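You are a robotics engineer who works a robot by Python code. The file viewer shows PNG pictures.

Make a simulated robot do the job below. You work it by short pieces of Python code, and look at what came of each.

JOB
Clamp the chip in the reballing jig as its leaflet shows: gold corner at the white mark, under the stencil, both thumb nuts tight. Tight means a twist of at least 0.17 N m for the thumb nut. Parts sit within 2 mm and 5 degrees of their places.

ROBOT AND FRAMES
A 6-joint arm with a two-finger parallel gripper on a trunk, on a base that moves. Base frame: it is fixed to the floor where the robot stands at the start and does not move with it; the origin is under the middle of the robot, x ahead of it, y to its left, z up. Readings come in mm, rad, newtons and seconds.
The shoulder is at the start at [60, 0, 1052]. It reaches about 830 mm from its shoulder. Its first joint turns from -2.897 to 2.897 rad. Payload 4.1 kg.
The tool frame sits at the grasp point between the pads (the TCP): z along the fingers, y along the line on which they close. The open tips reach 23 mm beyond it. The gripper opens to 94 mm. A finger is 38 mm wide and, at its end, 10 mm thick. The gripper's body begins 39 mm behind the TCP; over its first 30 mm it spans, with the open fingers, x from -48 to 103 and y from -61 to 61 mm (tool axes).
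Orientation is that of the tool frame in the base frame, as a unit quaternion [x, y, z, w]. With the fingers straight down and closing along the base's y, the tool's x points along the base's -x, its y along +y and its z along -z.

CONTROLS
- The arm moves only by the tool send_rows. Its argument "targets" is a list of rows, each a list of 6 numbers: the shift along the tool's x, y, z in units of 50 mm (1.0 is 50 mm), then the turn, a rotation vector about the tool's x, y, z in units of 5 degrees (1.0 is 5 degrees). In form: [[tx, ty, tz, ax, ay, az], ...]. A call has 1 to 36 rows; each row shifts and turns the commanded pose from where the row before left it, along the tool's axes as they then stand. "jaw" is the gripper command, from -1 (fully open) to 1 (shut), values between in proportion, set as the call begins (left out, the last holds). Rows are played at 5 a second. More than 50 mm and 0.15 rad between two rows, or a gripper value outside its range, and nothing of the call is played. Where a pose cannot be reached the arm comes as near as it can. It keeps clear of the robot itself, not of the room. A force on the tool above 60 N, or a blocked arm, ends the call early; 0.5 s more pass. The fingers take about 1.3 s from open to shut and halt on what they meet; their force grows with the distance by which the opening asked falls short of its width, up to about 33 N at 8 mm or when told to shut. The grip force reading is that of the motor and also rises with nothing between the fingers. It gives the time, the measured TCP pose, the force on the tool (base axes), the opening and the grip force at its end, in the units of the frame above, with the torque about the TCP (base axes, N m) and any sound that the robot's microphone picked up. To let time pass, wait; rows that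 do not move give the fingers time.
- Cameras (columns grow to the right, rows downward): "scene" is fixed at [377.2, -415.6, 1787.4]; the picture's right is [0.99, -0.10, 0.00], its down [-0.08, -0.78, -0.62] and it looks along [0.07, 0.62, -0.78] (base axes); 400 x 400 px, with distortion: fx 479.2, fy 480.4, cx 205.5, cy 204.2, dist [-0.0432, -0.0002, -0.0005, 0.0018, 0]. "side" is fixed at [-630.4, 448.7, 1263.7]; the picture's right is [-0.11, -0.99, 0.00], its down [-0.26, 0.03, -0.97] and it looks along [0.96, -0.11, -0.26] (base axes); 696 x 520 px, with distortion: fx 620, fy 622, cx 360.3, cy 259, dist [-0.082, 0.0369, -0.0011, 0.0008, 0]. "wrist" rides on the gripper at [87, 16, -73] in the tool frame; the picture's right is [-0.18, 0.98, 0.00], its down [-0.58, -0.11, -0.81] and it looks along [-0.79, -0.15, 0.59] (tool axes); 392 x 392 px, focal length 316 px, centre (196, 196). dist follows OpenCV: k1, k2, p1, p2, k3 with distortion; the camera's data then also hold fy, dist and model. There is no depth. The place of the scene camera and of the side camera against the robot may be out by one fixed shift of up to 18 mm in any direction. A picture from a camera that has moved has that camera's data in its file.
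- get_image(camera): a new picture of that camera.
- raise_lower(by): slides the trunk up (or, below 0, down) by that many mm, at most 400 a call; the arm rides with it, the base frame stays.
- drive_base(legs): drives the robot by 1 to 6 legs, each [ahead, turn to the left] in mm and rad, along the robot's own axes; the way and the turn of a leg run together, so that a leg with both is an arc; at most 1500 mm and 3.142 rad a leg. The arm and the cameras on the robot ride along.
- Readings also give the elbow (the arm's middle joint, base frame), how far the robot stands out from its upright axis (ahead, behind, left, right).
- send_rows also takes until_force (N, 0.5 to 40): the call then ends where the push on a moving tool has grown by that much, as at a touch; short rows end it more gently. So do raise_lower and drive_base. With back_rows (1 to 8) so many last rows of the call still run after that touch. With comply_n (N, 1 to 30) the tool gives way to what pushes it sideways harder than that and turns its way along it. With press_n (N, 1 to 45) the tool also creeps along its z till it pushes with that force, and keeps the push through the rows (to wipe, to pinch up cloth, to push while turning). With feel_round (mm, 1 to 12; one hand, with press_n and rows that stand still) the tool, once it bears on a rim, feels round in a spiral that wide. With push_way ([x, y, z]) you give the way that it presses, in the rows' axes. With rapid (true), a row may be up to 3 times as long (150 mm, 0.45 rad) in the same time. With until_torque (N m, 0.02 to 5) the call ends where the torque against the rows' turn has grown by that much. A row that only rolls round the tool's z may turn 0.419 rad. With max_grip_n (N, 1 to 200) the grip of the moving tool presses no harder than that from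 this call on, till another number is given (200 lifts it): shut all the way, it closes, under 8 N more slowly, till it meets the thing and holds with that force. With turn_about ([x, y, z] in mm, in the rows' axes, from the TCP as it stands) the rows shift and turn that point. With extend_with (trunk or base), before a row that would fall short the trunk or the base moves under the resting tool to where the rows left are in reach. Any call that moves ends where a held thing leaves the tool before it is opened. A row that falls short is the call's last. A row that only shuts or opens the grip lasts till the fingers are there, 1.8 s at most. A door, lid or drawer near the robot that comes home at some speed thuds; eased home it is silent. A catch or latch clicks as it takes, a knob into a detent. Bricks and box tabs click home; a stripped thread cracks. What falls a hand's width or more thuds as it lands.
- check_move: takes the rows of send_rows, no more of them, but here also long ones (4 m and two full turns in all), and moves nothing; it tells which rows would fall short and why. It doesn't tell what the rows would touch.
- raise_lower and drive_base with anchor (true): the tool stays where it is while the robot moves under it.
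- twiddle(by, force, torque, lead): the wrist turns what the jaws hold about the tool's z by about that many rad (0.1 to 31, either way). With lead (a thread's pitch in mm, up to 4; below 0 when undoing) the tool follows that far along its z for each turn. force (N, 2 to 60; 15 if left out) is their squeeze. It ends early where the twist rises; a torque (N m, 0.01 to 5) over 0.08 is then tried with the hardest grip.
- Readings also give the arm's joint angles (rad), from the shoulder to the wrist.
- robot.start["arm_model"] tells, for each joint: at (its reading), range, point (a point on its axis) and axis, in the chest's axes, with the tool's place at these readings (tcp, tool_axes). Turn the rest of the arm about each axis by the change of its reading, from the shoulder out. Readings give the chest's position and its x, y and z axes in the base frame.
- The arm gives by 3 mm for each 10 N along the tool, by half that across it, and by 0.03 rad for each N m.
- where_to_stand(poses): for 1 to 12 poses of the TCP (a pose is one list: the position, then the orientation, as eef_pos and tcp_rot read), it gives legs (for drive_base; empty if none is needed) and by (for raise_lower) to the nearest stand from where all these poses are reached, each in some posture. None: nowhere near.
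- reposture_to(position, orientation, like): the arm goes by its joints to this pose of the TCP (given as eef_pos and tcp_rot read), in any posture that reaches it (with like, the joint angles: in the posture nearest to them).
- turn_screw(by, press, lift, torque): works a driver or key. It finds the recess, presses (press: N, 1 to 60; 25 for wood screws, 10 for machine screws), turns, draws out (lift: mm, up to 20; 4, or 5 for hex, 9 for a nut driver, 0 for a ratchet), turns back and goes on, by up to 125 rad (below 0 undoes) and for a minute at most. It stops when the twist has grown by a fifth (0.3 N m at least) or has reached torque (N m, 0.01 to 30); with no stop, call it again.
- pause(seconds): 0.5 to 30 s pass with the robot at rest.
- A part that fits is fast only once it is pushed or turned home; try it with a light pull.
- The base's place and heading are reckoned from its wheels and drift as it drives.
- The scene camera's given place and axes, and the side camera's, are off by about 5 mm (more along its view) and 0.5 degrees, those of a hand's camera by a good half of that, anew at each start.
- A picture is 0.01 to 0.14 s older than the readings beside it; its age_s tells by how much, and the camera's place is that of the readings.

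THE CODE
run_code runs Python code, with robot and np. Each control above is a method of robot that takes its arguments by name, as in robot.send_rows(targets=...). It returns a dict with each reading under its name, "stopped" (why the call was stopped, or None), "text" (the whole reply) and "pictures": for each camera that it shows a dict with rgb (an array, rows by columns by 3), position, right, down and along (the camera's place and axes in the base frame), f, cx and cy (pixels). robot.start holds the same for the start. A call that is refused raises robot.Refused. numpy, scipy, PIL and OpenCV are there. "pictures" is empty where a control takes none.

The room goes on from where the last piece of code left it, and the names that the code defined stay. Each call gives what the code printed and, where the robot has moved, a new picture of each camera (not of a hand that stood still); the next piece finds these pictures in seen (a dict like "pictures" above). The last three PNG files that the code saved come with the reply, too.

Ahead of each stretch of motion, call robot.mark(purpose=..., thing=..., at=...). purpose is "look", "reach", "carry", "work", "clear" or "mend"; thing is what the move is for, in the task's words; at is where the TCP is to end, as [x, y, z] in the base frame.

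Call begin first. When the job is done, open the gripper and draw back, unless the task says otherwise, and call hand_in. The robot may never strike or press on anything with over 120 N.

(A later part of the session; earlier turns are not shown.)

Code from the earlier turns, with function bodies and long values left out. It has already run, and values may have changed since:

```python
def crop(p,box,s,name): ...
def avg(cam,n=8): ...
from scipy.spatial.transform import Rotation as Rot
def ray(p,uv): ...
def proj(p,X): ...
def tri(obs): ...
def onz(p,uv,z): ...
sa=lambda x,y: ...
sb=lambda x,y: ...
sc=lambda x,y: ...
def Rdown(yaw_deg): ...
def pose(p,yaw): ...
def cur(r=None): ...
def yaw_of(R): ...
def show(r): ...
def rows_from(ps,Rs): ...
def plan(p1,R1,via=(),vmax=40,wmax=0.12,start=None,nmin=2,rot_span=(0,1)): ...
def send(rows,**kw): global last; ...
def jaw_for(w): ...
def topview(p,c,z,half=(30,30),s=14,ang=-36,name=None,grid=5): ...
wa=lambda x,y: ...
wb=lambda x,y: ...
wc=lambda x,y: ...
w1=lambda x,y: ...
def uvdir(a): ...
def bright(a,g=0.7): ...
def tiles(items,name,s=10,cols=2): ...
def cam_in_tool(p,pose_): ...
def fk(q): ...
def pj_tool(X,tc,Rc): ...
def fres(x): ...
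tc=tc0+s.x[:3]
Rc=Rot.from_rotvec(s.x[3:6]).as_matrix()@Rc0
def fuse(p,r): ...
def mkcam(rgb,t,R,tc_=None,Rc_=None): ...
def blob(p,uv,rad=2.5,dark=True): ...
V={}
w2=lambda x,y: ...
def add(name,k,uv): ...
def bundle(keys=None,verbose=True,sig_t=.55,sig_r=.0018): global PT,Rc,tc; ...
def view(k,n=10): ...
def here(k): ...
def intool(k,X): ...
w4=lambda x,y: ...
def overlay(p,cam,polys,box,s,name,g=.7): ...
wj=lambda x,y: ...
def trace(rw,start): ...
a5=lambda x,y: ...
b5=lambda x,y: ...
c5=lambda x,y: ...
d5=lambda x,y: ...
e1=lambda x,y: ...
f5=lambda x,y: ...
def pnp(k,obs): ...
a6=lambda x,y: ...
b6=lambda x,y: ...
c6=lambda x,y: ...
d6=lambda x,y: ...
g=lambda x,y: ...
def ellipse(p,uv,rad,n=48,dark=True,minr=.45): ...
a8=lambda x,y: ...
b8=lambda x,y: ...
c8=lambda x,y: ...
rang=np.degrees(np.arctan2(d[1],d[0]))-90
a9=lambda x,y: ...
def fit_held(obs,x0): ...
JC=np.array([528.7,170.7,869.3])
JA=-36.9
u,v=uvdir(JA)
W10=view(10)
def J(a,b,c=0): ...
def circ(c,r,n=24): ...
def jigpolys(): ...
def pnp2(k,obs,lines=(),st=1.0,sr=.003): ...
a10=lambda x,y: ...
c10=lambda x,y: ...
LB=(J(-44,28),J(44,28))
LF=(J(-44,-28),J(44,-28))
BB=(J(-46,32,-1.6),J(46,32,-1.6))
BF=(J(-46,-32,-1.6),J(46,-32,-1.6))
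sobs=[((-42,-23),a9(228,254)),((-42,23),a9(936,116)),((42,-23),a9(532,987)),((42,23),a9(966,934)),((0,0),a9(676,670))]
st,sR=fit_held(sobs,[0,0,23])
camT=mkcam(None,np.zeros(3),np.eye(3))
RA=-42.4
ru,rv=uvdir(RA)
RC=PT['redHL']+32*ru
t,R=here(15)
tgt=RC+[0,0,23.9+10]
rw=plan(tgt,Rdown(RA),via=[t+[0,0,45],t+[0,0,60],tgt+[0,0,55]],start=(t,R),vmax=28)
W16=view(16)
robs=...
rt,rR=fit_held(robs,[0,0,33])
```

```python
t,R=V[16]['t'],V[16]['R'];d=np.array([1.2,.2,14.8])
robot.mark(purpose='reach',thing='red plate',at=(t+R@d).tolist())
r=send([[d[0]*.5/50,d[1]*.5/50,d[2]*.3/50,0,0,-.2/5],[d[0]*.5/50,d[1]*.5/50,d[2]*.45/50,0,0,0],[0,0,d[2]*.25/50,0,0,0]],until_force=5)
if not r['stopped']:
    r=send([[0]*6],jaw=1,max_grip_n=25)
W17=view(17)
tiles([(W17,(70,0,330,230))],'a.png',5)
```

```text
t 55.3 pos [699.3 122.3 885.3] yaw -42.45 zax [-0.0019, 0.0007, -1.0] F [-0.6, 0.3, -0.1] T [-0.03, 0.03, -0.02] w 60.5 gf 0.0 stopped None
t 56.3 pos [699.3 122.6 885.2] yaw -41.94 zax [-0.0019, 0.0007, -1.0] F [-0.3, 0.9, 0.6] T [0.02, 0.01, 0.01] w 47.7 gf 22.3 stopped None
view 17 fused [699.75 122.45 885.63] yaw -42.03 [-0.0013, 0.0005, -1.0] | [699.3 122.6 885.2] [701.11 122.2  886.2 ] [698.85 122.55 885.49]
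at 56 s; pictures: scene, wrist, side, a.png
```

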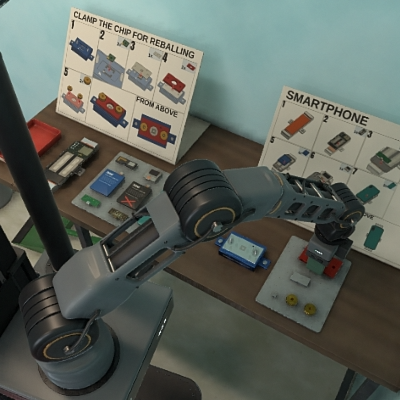

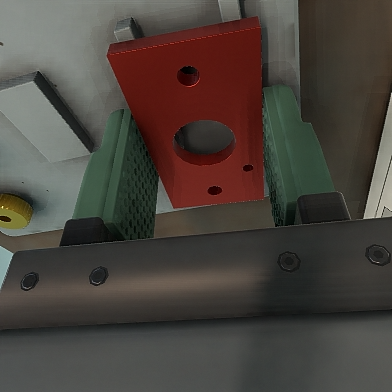

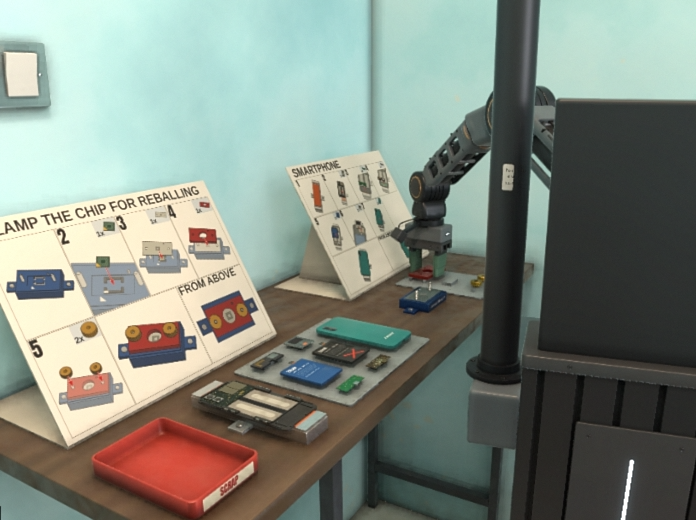

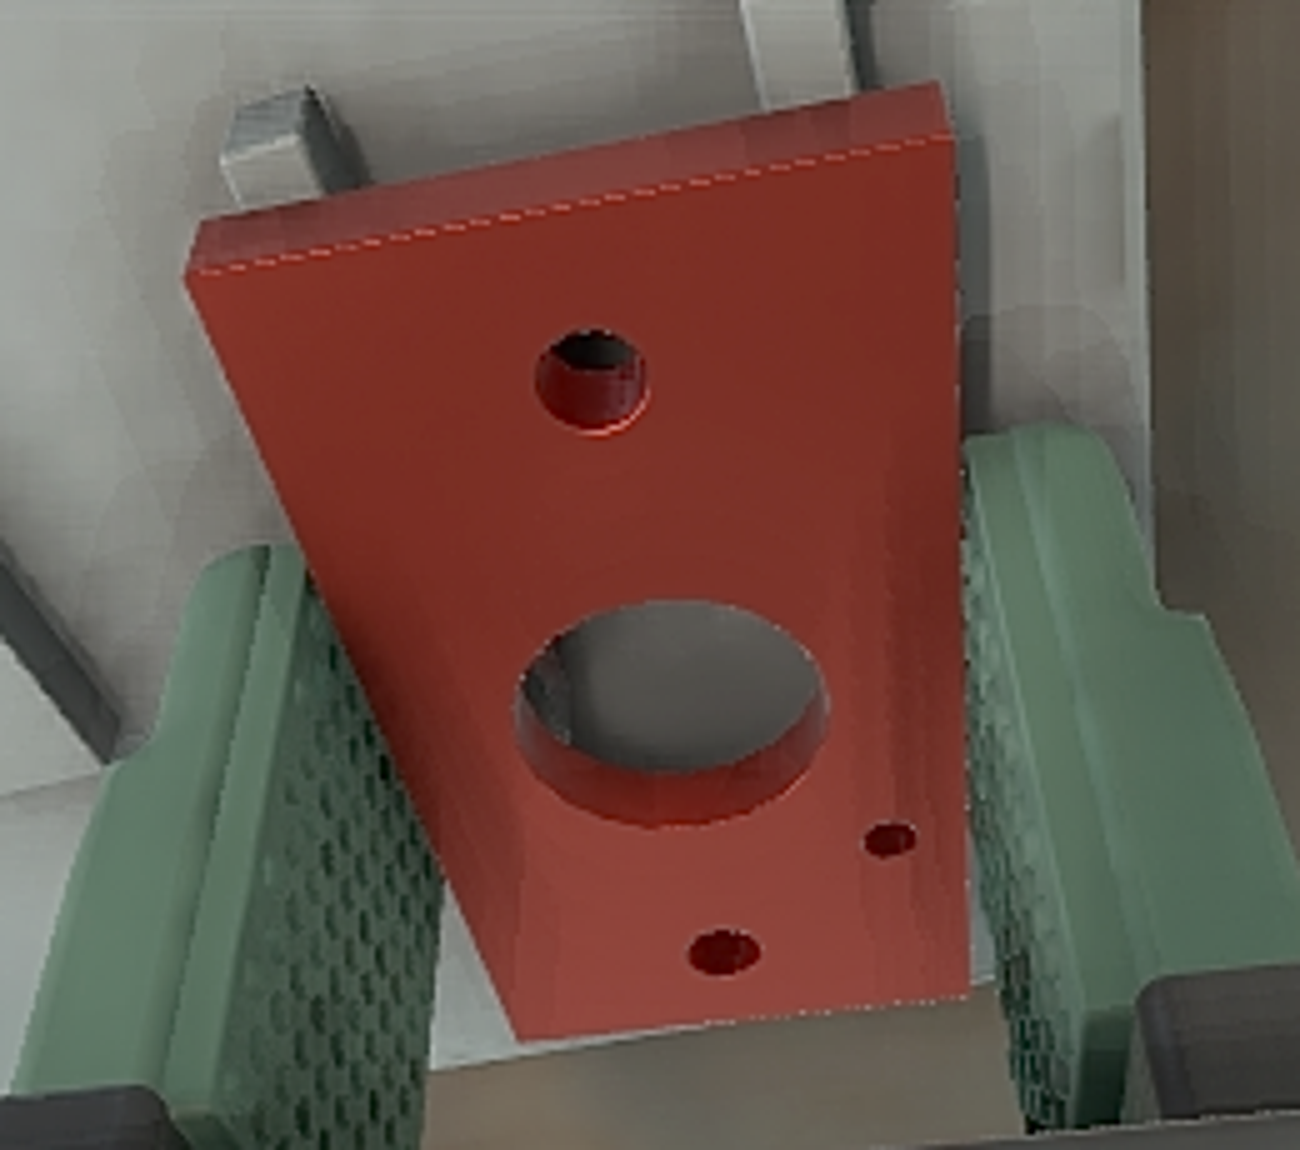

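```python
robs=[((-44,-24),a9(184,277)),((-44,24),a9(953,135)),((44,-24),a9(517,1042)),((44,24),a9(970,995)),((-32,0),a9(594,382)),((32,0),a9(724,952)),((18,17),a9(890,840)),((-44,-24,7),a9(200,222)),((-44,24,7),a9(940,80))]
ht,hR=fit_held(robs,[0,0,18])
R1=Rdown(JA)@hR.T
tgt=JC+[0,0,17.8+7+6]-R1@ht
t,R=V[17]['t'],V[17]['R']
robot.mark(purpose='carry',thing='red plate',at=tgt.tolist())
tg2=tgt-[.3,1.6,1.2]
rw=plan(tg2,R1,via=[t+[0,0,75],tg2+[0,0,55]],start=(t,R),vmax=26);print(tgt,len(rw));print(trace(rw,(t,R))[0])
r=send(rw+[[0]*6])
W18=view(18)
overlay(W18,V[18]['cam'],jigpolys(),(80,0,290,110),6,'a.png')
tiles([(W18,(140,110,300,240))],'c.png',7)
```

```text
held at [-1.27 -0.24 18.18] rot deg [0.07 0.05 0.15] res [-0.13  0.2   0.08  0.12  0.06  0.21  0.17  0.04 -0.03  0.19 -0.05 -0.05 -0.2  -0.24  0.22 -0.38 -0.1  -0.09]
[527.8  171.64 918.28] 12
[[699.75 122.45 885.63]
 [698.81 122.71 895.  ]
 [693.74 124.11 908.46]
 [682.24 127.29 922.61]
 [664.97 132.06 934.63]
 [643.86 137.89 943.5 ]
 [620.71 144.29 949.07]
 [597.04 150.83 951.37]
 [574.28 157.11 950.32]
 [553.94 162.73 945.75]
 [538.03 167.13 937.4 ]
 [529.29 169.55 926.27]
 [527.5  170.04 917.08]]
t 59.1 pos [526.1 169.4 917.2] yaw -36.98 zax [-0.0025, -0.0013, -1.0] F [-0.4, 0.0, -0.8] T [-0.01, 0.0, 0.04] w 47.6 gf 22.9 stopped None
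view 18 fused [526.58 169.17 917.03] yaw -36.93 [-0.0009, -0.0003, -1.0] | [526.1 169.4 917.2] [527.37 169.22 916.67] [526.28 168.9  917.22]
at 59 s; pictures: scene, wrist, side, a.png, c.png
```

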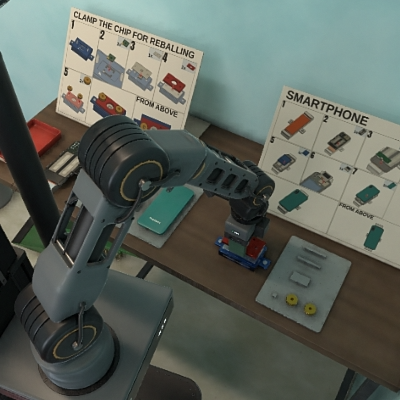

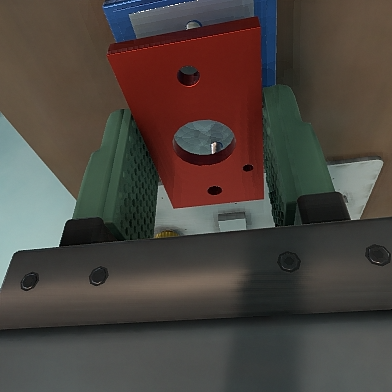

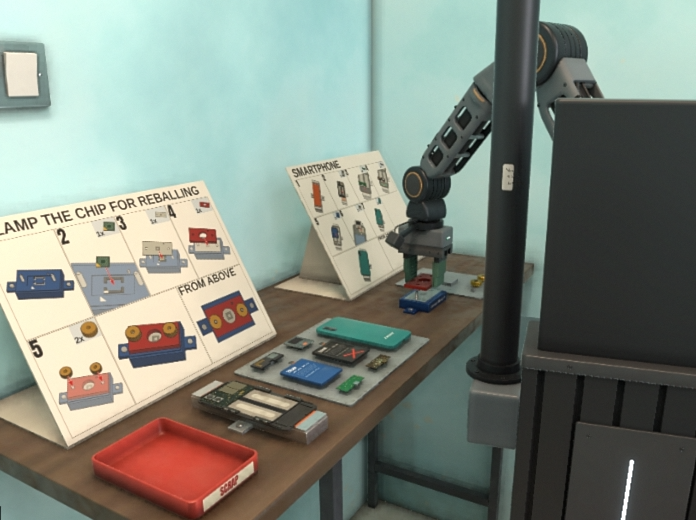

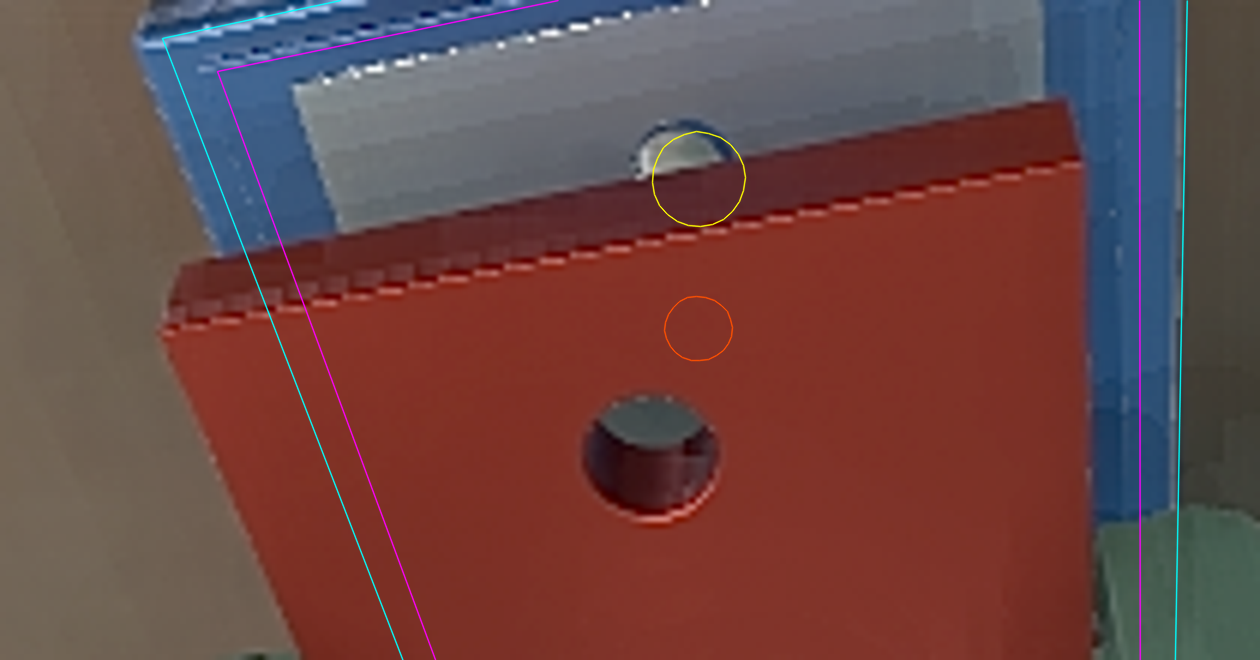

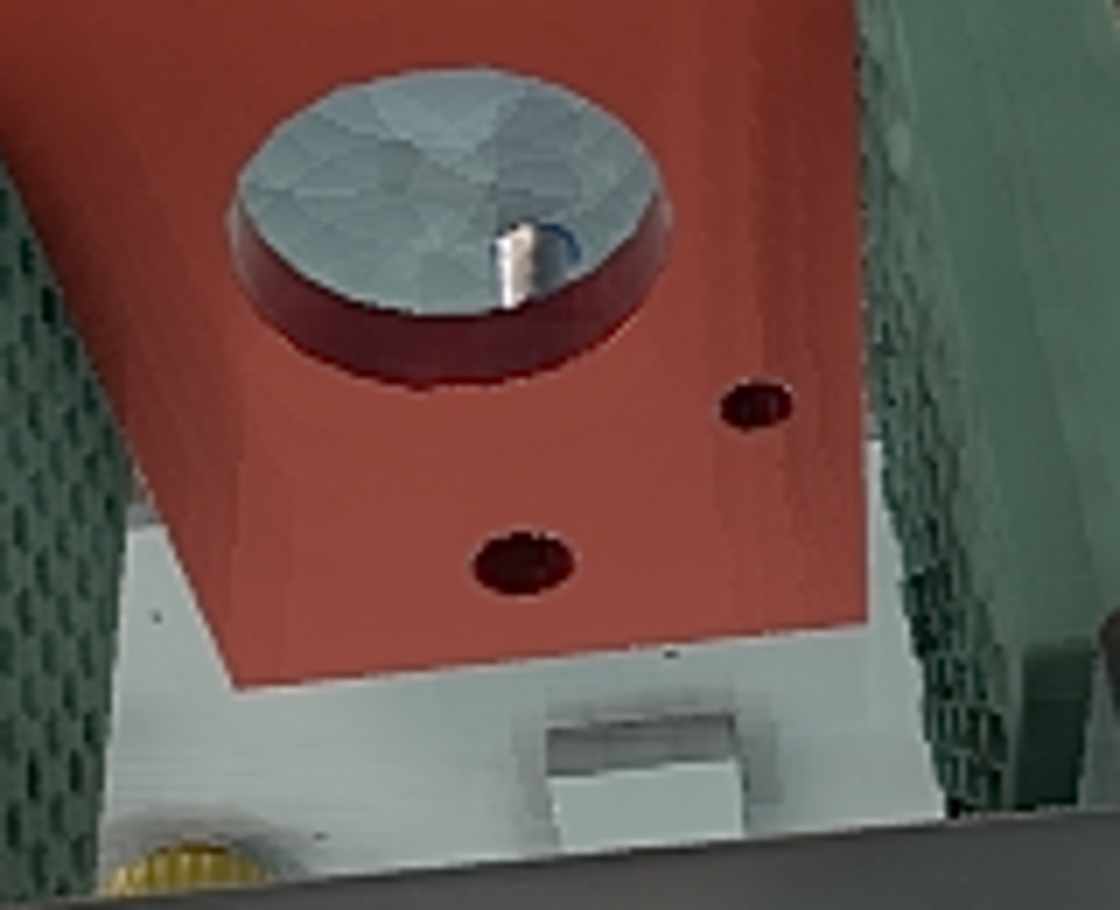

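```python
zm=PT['m1'][2]
PT['m20']=onz(V[10]['cam'],blob(W10,c10(476,117),2),zm);PT['m21']=onz(V[10]['cam'],blob(W10,c10(178,272),2),zm)
t15,R15=here(15);SFL=t15+R15@(st+sR@[42,-23,0]);SBL=t15+R15@(st+sR@[42,23,0]);SHR=t15+R15@(st+sR@[-32,0,0]);SHL=t15+R15@(st+sR@[32,0,0])
a18=lambda x,y:(80+x/6,y/6);c18=lambda x,y:(140+x/7,110+y/7)
pnp2(18,[(J(-44,-28),a18(200,72)),(SFL,a18(291,87)),(J(-32,0),a18(683,178)),(J(32,0),c18(531,252)),(PT['m20'],blob(W18,c18(670,654),2)),(PT['m21'],blob(W18,c18(320,836),2))],
 [(*LB,a18(1122,250)),(*LB,a18(1125,408)),(*LF,a18(232,187)),(*LF,a18(248,225)),(*BB,a18(1183,50)),(*BB,a18(1176,500)),(*BF,a18(215,250)),(SFL,SBL,a18(705,2)),(SBL,SBL+80*u,a18(1044,50))])
hb=[ht+hR@[32,0,7],ht+hR@[-32,0,7]];sb_=intool(18,[J(-32,0,17.8),J(32,0,17.8)])
print('studs in tool',sb_,'hole bottoms',hb,'diff',sb_-hb)
overlay(W18,V[18]['cam'],jigpolys()+[circ(SHL,3.4),circ(SHR,3.4)],(80,0,290,170),6,'a.png')
```

```text
pnp 18 [527.16 169.89 917.19] sd [0.15 0.15 0.19] yaw -37.06 [0.0058, -0.0022, -1.0] res px [-0.4  -0.13 -0.11  0.38 -0.47 -0.05  0.24 -0.27 -0.13  1.67 -0.03 -0.11  0.05 -0.16  1.32  1.12 -0.04 -0.03 -0.22 -0.06  0.23]
studs in tool [[ 31.44   1.43  29.91]
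 [-32.56   1.61  30.29]] hole bottoms [array([30.73, -0.16, 25.15]), array([-33.26,  -0.33,  25.21])] diff [[0.71 1.59 4.75]
 [0.71 1.93 5.08]]
at 59 s; pictures: a.png
```

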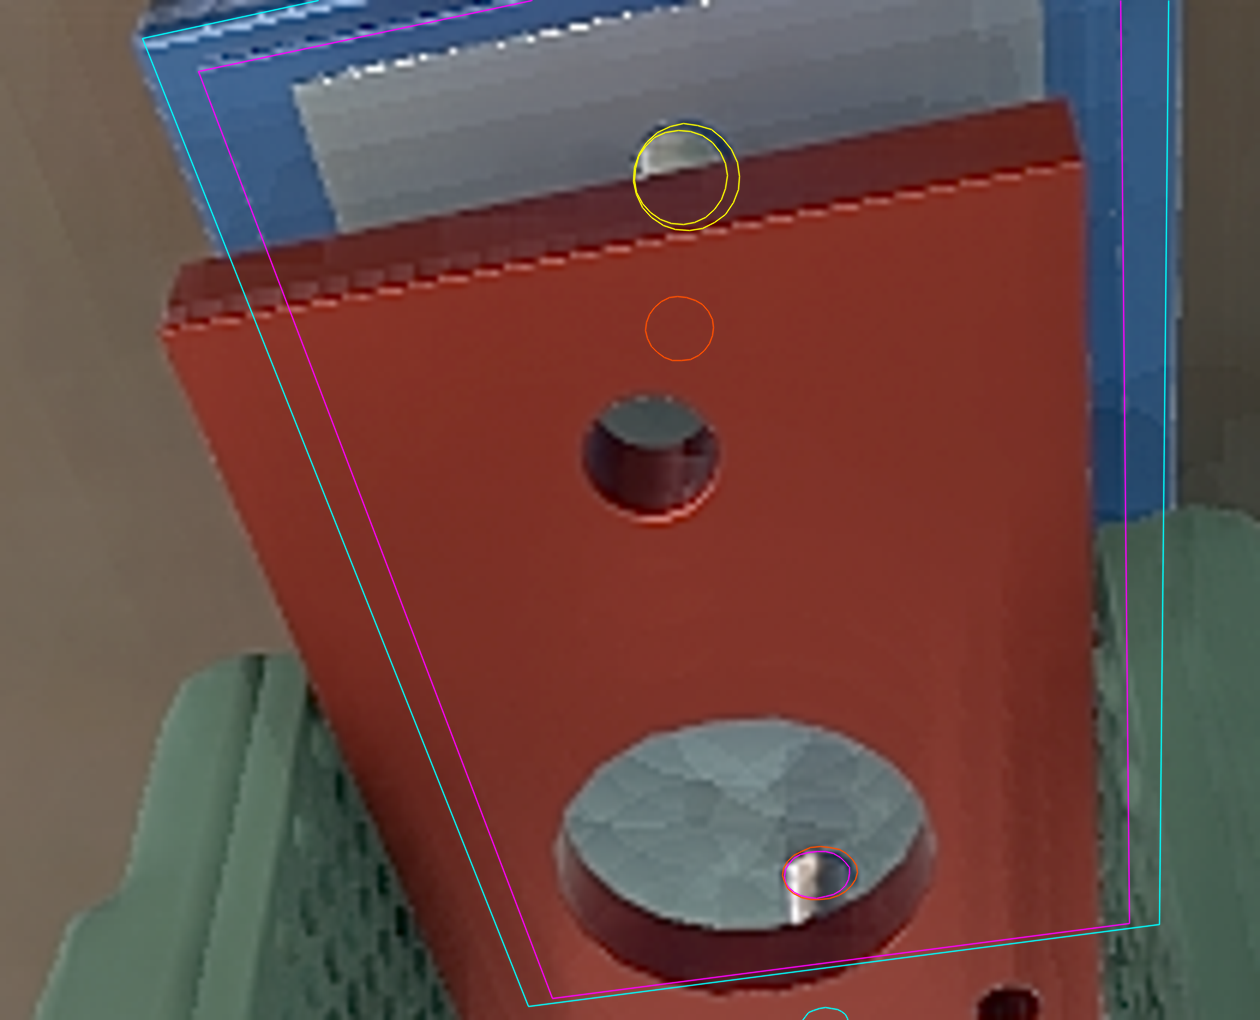

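```python
t,R=here(18);dn=R.T@np.array([0,0,-1.]);dn=(dn+[0,0,1])/2
robot.mark(purpose='carry',thing='red plate',at=(t+R@[.6,1.8,22.2]).tolist())
steps=[1,1.3,1.5,1.5,1.5,2,3,3.5,3,2,1.5,1,1]
rw=np.array([[float(a) for a in dn*s/50]+[0,0,0] for s in steps]);rw[0,:2]+=np.array([.4,1.3])/50;rw[1,:2]+=np.array([.1,.5])/50;rw[0,5]=-.3/5
r=send(rw.tolist(),until_force=8)
W19=view(19)
tiles([(W19,(70,0,330,230))],'a.png',5)
```

```text
t 61.9 pos [528.9 169.3 895.3] yaw -36.62 zax [-0.0038, 0.0013, -1.0] F [0.6, -1.6, 5.3] T [0.03, 0.05, -0.06] w 47.6 gf 22.1 stopped None
view 19 fused [528.85 170.6  895.24] yaw -36.64 [-0.0022, 0.0006, -1.0] | [528.9 169.3 895.3] [529.4  171.98 895.63] [528.26 170.51 894.79]
at 62 s; pictures: scene, wrist, side, a.png
```

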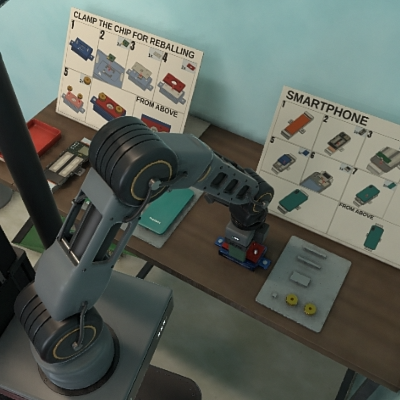

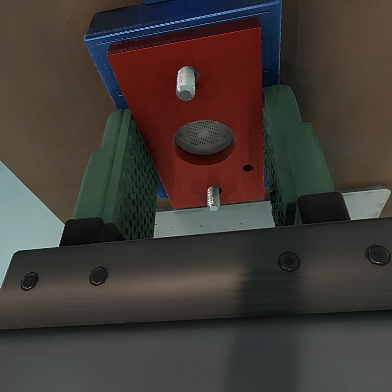

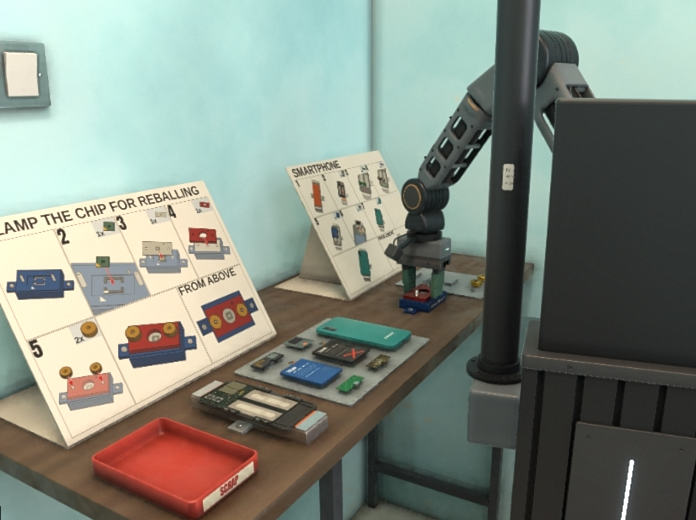

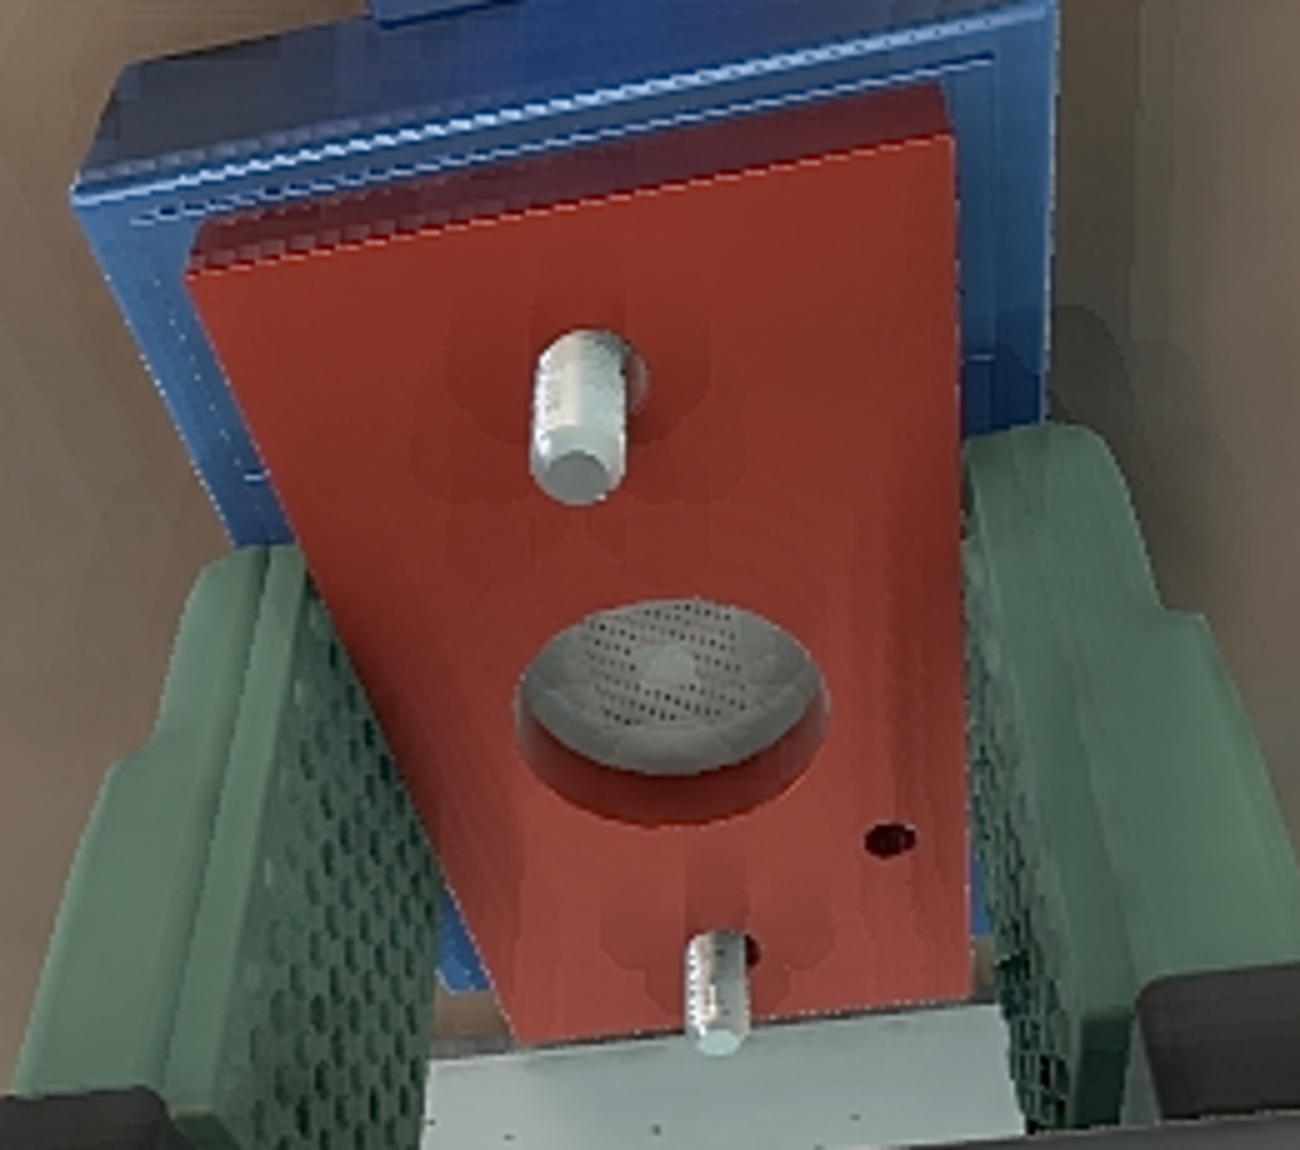

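```python
pnp2(19,[(J(-44,-28),a9(133,224)),(J(-44,28),a9(994,60)),(J(-24,-28),a9(247,479)),(J(-24,28),a9(993,356)),(J(-32,0,17.8),a9(577,477)),(J(32,0,17.8),a9(717,1042))])
t,R=here(19);print('plate bottom in jig frame',[(np.round((t+R@(ht+hR@[-a,b,7])-JC)@np.array([u,v,[0,0,1]]).T,2)) for a,b in [(0,0),(-44,-24),(44,24)]])
robot.mark(purpose='clear',thing='red plate',at=(t+[0,0,22]).tolist())
r=send([[0]*6,[0]*6,[0,0,-7/50,0,0,0],[0,0,-16/50,0,0,0]],jaw=jaw_for(58))
t=t+[0,0,21.5]
tgt=PT['nut1']+[0,0,23.9+9]
robot.mark(purpose='reach',thing='thumb nut',at=tgt.tolist())
rw=plan(tgt,Rdown(JA),via=[t+[0,0,20],tgt+[0,0,45]],start=(t,Rdown(-36.7)),vmax=28);print(tgt,len(rw));print(trace(rw,(t,R))[0][:,2])
r=send(rw+[[0]*6],jaw=jaw_for(36))
W20=view(20)
tiles([(W20,(100,20,310,230))],'a.png',5)
```

```text
pnp 19 [528.7  171.98 894.52] sd [0.09 0.09 0.15] yaw -36.70 [-0.004, 0.0016, -1.0] res px [-0.18  0.06 -0.08  0.29 -0.31 -0.33  0.12  0.05  0.22 -0.07  0.3  -0.14]
plate bottom in jig frame [array([0.39, 0.75, 0.03]), array([-43.58, -23.28,   0.31]), array([44.37, 24.79, -0.24])]
t 64.1 pos [528.8 170.3 915.3] yaw -36.58 zax [-0.0025, -0.0013, -1.0] F [0.2, -0.4, 0.5] T [-0.01, 0.03, 0.0] w 57.7 gf 0.0 stopped None
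[613.23  33.02 899.43] 9
[916.02 923.16 927.97 930.91 931.95 930.79 927.02 920.   909.21 898.87]
t 66.4 pos [614.5  33.5 898.6] yaw -36.58 zax [-0.0038, 0.0013, -1.0] F [0.2, -0.8, 0.8] T [0.02, -0.01, 0.01] w 35.6 gf 0.1 stopped None
view 20 fused [614.52  33.13 899.21] yaw -36.54 [-0.0021, 0.0009, -1.0] | [614.5  33.5 898.6] [615.32  33.21 899.92] [613.73  32.69 899.12]
at 66 s; pictures: scene, wrist, side, a.png
```

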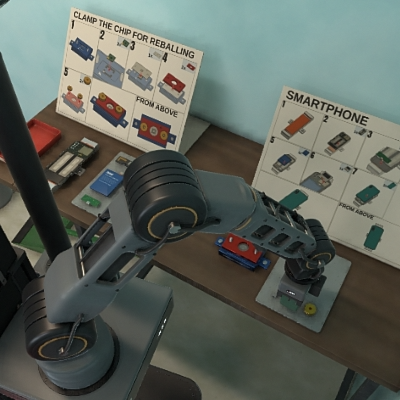

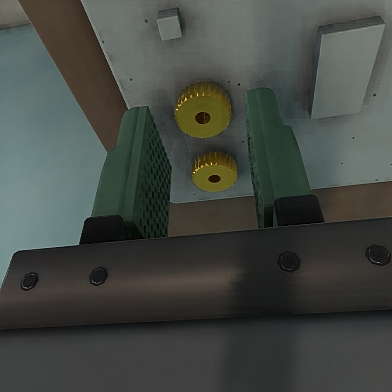

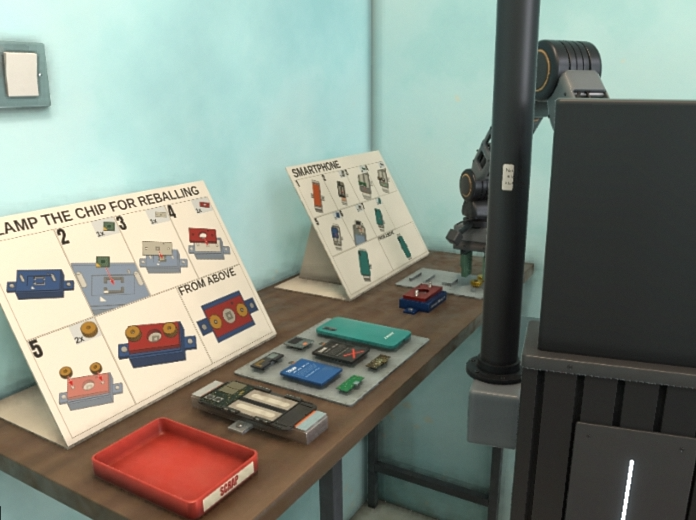

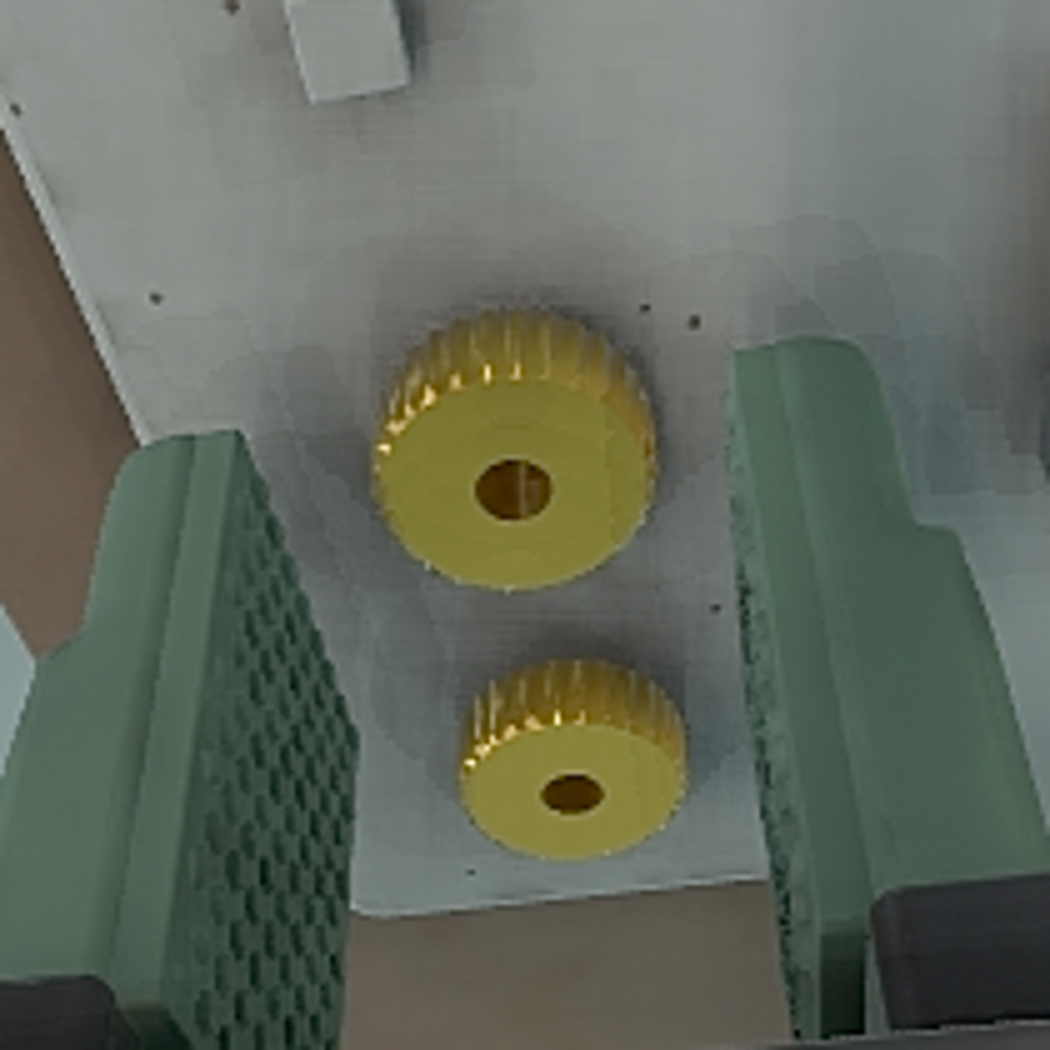

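```python
a20=lambda x,y:(100+x/5,20+y/5)
for n in PT:
    q=proj(V[20]['cam'],PT[n])[0]
    if 0<q[0]<392 and 0<q[1]<235 and n[0] in 'mn': print(n,(q-[100,20])*5)
for n,uv in [('m1',a20(155,298)),('m2',a20(232,6)),('m10',a20(15,108)),('m8',a20(715,608))]:
    add(n,20,blob(W20,uv,2.2))
add('nut1',20,a20(513,490));add('nut2',20,a20(573,794))
keep={k:(V[k].get('ft'),V[k].get('fR')) for k in V}
PTold=dict(PT)
bundle(keys=[1,2,3,4,5,6,8,20],verbose=False)
for n in PTold:
    if n not in PT: PT[n]=PTold[n]
for n in ['nut1','nut2','m1','m8','landFL','landFR']: print(n,PT[n],PT[n]-PTold[n],intool(20,PT[n]))
c=PT['nut1']
overlay(W20,V[20]['cam'],[circ(c,12,48),circ(c-[0,0,10],12,48),circ(c,3.2),circ(c-[0,0,12.8],12,48)],(165,70,245,150),12,'a.png')
```

```text
m1 [149.44 295.55]
m2 [224.48   2.05]
m8 [710.94 609.06]
m9 [792.76 663.57]
nut2 [568.57 793.95]
nut1 [508.05 488.07]
m10 [  8.27 106.78]
m21 [688.45 319.99]
view 1 [528.17  73.24 987.09] d [ 0.03  0.48 -0.61] yaw 53.93 [-0.0039, -0.0034, -1.0]
view 2 [575.96  49.41 920.15] d [ 0.47 -0.57  0.08] yaw 52.81 [0.0011, 0.0056, -1.0]
view 3 [577.36  44.9  887.06] d [-0.33 -0.32 -0.16] yaw 53.83 [0.0005, -0.003, -1.0]
view 4 [575.74  45.88 880.58] d [-0.03  0.15  0.09] yaw 53.74 [-0.0018, -0.001, -1.0]
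view 5 [524.86 165.29 907.97] d [0.28 0.71 0.18] yaw 52.87 [0.0027, -0.0001, -1.0]
view 6 [524.8  165.95 893.44] d [-0.34 -0.31  0.33] yaw 52.86 [0.002, -0.0001, -1.0]
view 8 [645.36  84.27 899.86] d [ 0.39 -0.04 -0.13] yaw -36.39 [-0.0055, 0.0006, -1.0]
view 20 [614.04  33.1  899.38] d [-0.48 -0.04  0.16] yaw -36.56 [-0.0019, 0.0008, -1.0]
tc [ 90.79  13.68 -76.53] rot [0.0001, -0.0023, 0.0014] [18.4  22.73  0.96]
nut1 [613.37  33.01 866.45] [ 0.14 -0.01 -0.09] [[ 0.42 -0.45 32.93]]
nut2 [647.18   7.1  866.45] [ 0.17  0.01 -0.1 ] [[-42.17  -1.13  32.84]]
m1 [583.36  19.48 853.64] [ 0.14 -0.01 -0.1 ] [[ 16.44 -29.19  45.78]]
m8 [647.68  28.37 853.62] [ 0.16  0.06 -0.12] [[-29.93  16.27  45.69]]
landFL [476.72 174.9  869.23] [ 0.02  0.06 -0.07] [[194.71  32.12  30.52]]
landFR [547.24 122.09 869.18] [ 0.07  0.04 -0.07] [[106.6   31.71  30.39]]
at 66 s; pictures: a.png
```

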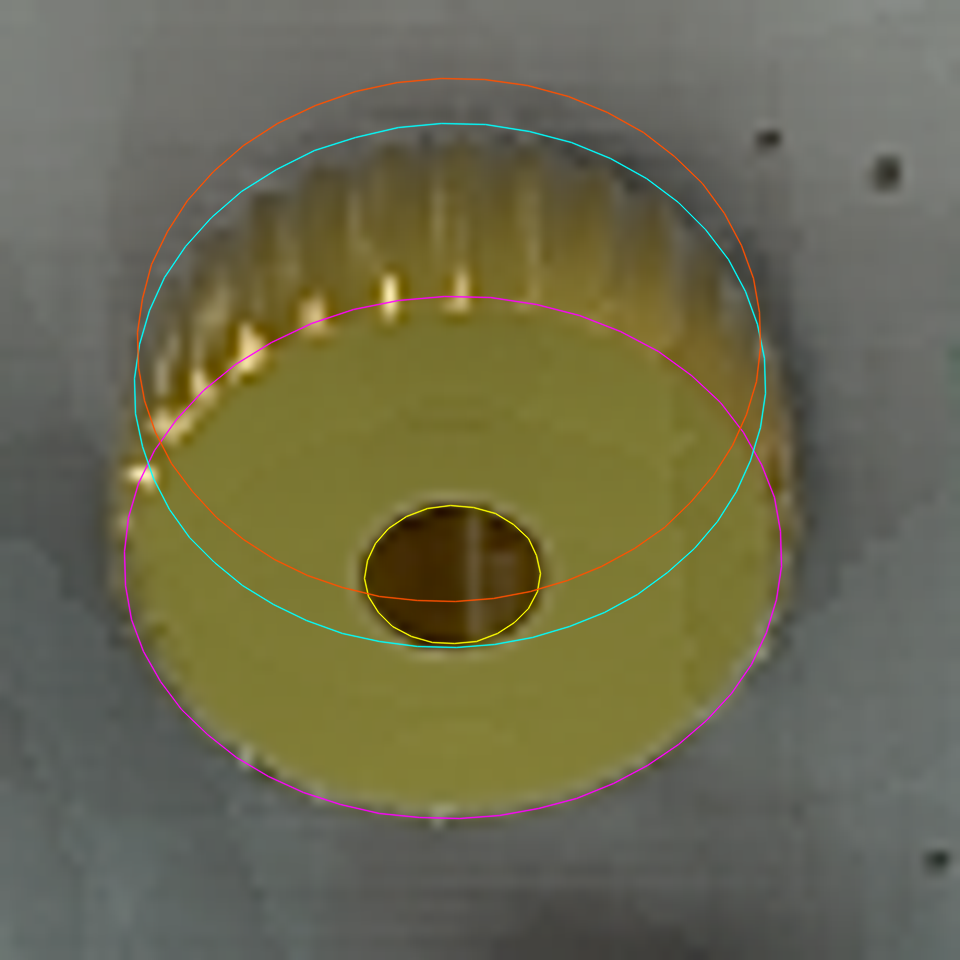

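```python
t,R=here(20);d=np.array([.3,-.45,17.6])
robot.mark(purpose='reach',thing='thumb nut',at=(t+R@d).tolist())
r=send([[d[0]*.5/50,d[1]*.5/50,d[2]*.3/50,0,0,0],[d[0]*.5/50,d[1]*.5/50,d[2]*.45/50,0,0,0],[0,0,d[2]*.25/50,0,0,0],[0]*6])
W21=view(21,6)
a=blob(W21,proj(V[21]['cam'],PT['nut1'])[0],9.5);b=blob(W21,proj(V[21]['cam'],PT['nut2'])[0],7.5)
ob=[(PT['nut1'],a),(PT['nut2'],b)]+[(PT[n],blob(W21,proj(V[21]['cam'],PT[n])[0],3)) for n in ['m1','m2','m10']]
pnp2(21,ob);nt=intool(21,PT['nut1'])[0];print('nut in tool',nt)
overlay(W21,V[21]['cam'],[[x] for x,_ in ob],(90,30,290,230),5,'a.png')
```

```text
t 67.2 pos [613.   31.6 880.7] yaw -36.58 zax [-0.0044, -0.0006, -1.0] F [-0.6, 0.7, -0.7] T [-0.03, 0.02, -0.01] w 35.6 gf 0.1 stopped None
view 21 fused [612.54  31.78 881.02] yaw -36.56 [-0.0033, -0.0003, -1.0] | [613.   31.6 880.7] [613.11  32.6  881.82] [611.51  31.12 880.55]
pnp 21 [612.37  32.74 881.88] sd [0.1  0.16 0.23] yaw -36.55 [-0.0028, 0.0003, -1.0] res px [ 0.06  0.14  0.22  0.12 -0.51 -1.26  0.    0.12  0.16  0.17]
nut in tool [-0.67  0.84 15.43]
at 67 s; pictures: scene, wrist, side, a.png
```

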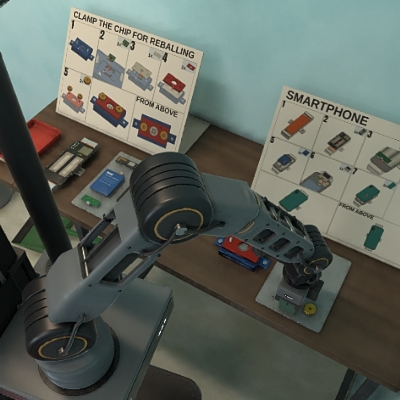

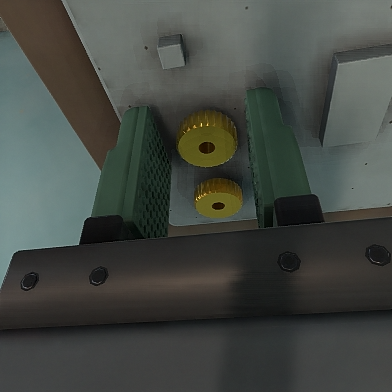

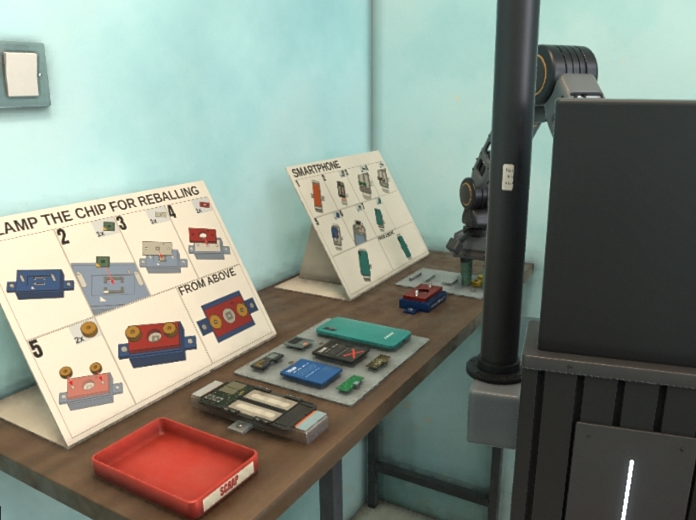

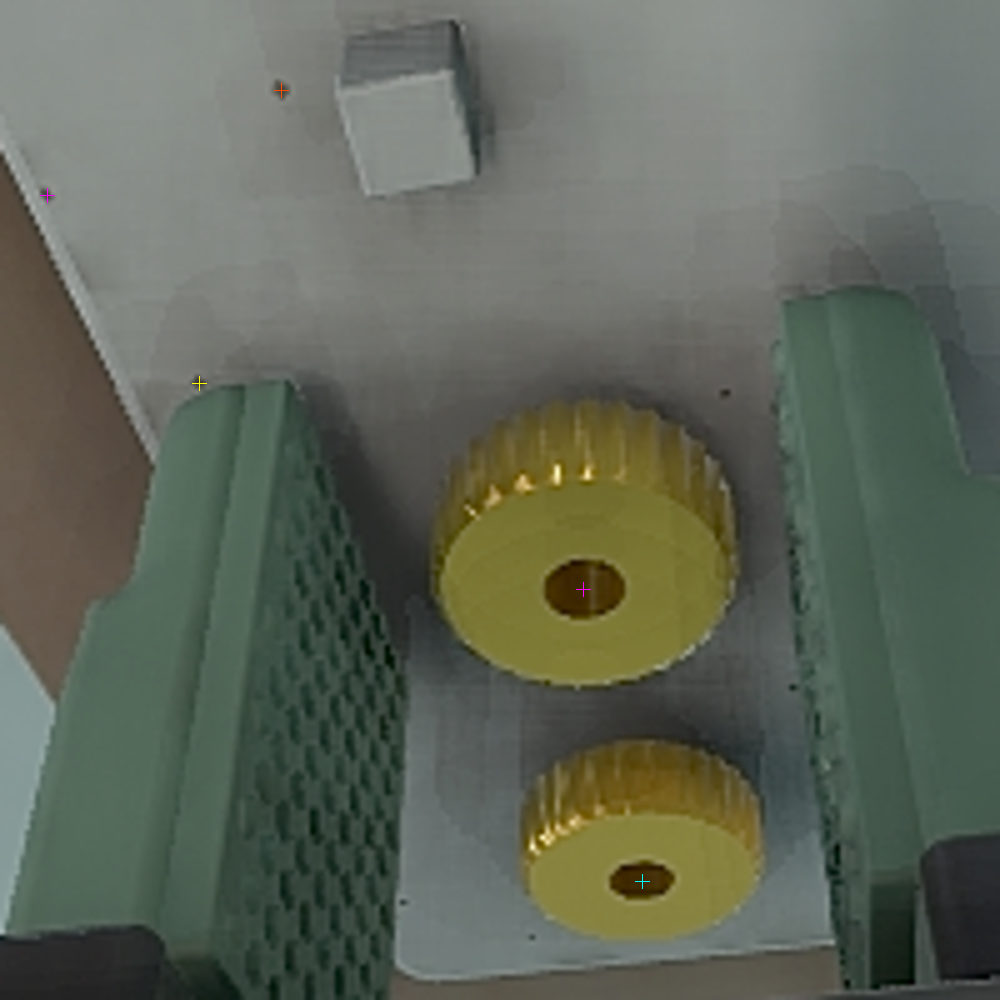

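```python
r=send([[-.5/50,.7/50,0,0,0,0],[0]*6,[0]*6,[0]*6,[0]*6],jaw=1,max_grip_n=20)
W22=view(22,8)
a=blob(W22,(205,148),9.5);print(a,onz(camT,a,15.4))
tiles([(W22,(150,70,270,230))],'a.png',7)
```

```text
t 69.2 pos [613.6  31.7 882.1] yaw -36.58 zax [-0.0025, -0.0013, -1.0] F [0.3, -0.4, 0.0] T [-0.04, 0.0, 0.0] w 24.1 gf 17.2 stopped None
view 22 fused [613.68  32.21 882.18] yaw -36.56 [-0.0018, 0.0007, -1.0] | [613.6  31.7 882.1] [614.12  33.47 881.45] [613.32  31.48 882.99]
[203.64 145.57] [ 0.88 -0.17 15.4 ]
at 69 s; pictures: scene, wrist, side, a.png
```

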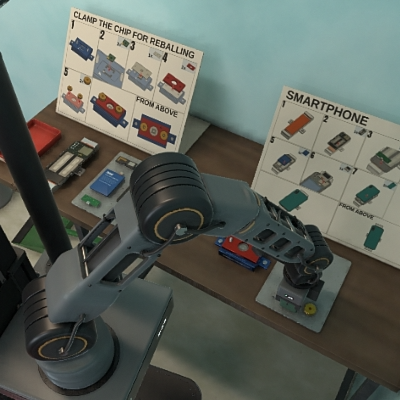

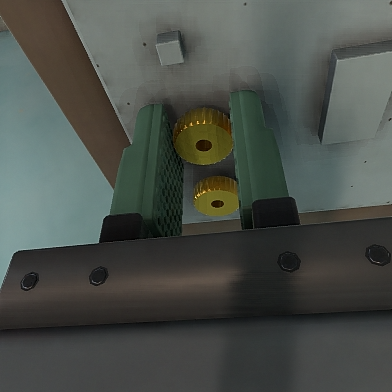

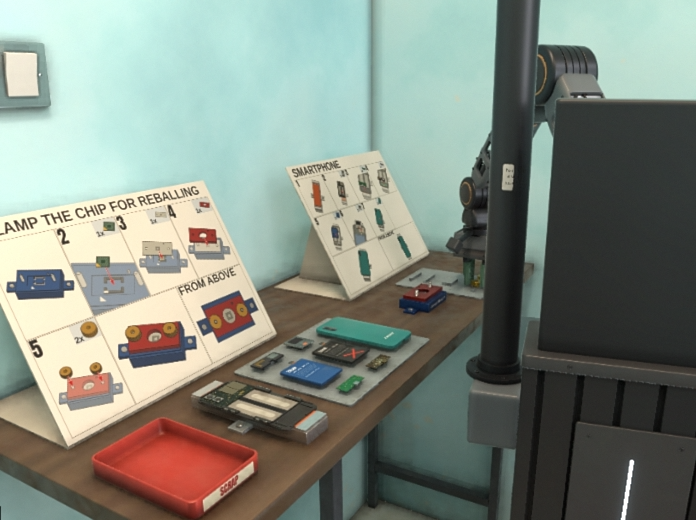

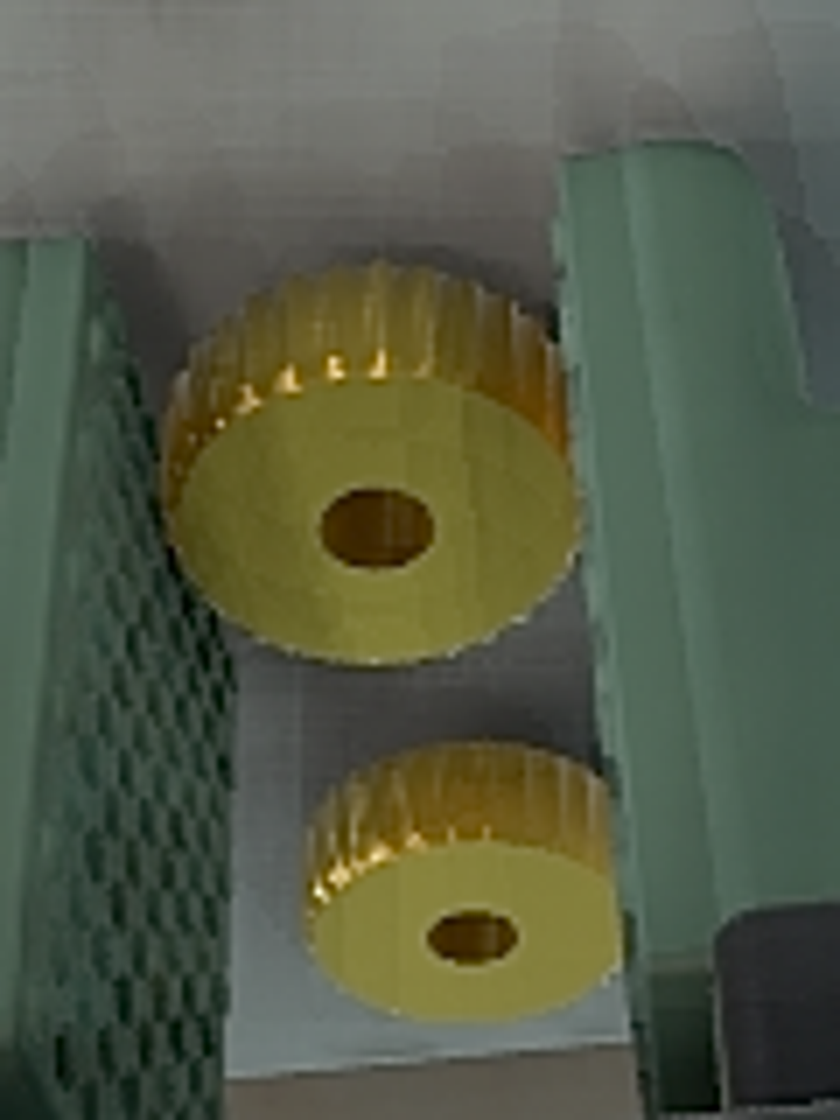

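```python
ob=[(PT['nut2'],(150+473/7,70+937/7))]+[(PT[n],blob(W22,proj(V[22]['cam'],PT[n])[0],3)) for n in ['m2','m10']]
pnp2(22,ob);print(intool(22,PT['nut1']))
zt=intool(22,PT['nut1'])[0][2];nt=onz(camT,(150+377/7,70+528/7),zt);print('nut top in tool',nt)
t,R=here(22);R1=Rdown(JA)
tgt=J(32,0,17.8+5+12.8)-R1@nt
robot.mark(purpose='carry',thing='thumb nut',at=tgt.tolist())
rw=plan(tgt,R1,via=[t+[0,0,70],tgt+[0,0,45]],start=(t,R),vmax=24);print(tgt,len(rw));print(trace(rw,(t,R))[0])
r=send(rw+[[0]*6])
W23=view(23)
tiles([(W23,(90,0,310,220))],'a.png',6)
```

```text
pnp 22 [613.31  32.43 882.68] sd [0.1  0.18 0.28] yaw -36.56 [-0.0015, 0.0005, -1.0] res px [ 0.02  0.06 -0.02 -0.03  0.01 -0.  ]
[[ 0.27  0.51 16.23]]
nut top in tool [ 0.13 -0.2  16.23]
[554.52 151.57 921.13] 10
[[613.31  32.43 882.68]
 [612.93  33.19 892.11]
 [610.78  37.56 906.28]
 [605.64  47.97 921.48]
 [597.73  64.   934.17]
 [588.13  83.46 942.77]
 [577.95 104.07 946.88]
 [568.25 123.74 946.28]
 [560.17 140.11 940.58]
 [555.46 149.66 930.28]
 [554.52 151.57 921.13]]
t 71.6 pos [553.2 151.8 921.7] yaw -36.98 zax [-0.0044, -0.0006, -1.0] F [-0.3, 0.4, -0.5] T [0.01, -0.01, -0.01] w 24.1 gf 17.6 stopped None
view 23 fused [554.2  151.54 921.42] yaw -37.00 [-0.0022, -0.0001, -1.0] | [553.2 151.8 921.7] [555.49 151.55 921.08] [553.9  151.27 921.47]
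at 72 s; pictures: scene, wrist, side, a.png
```

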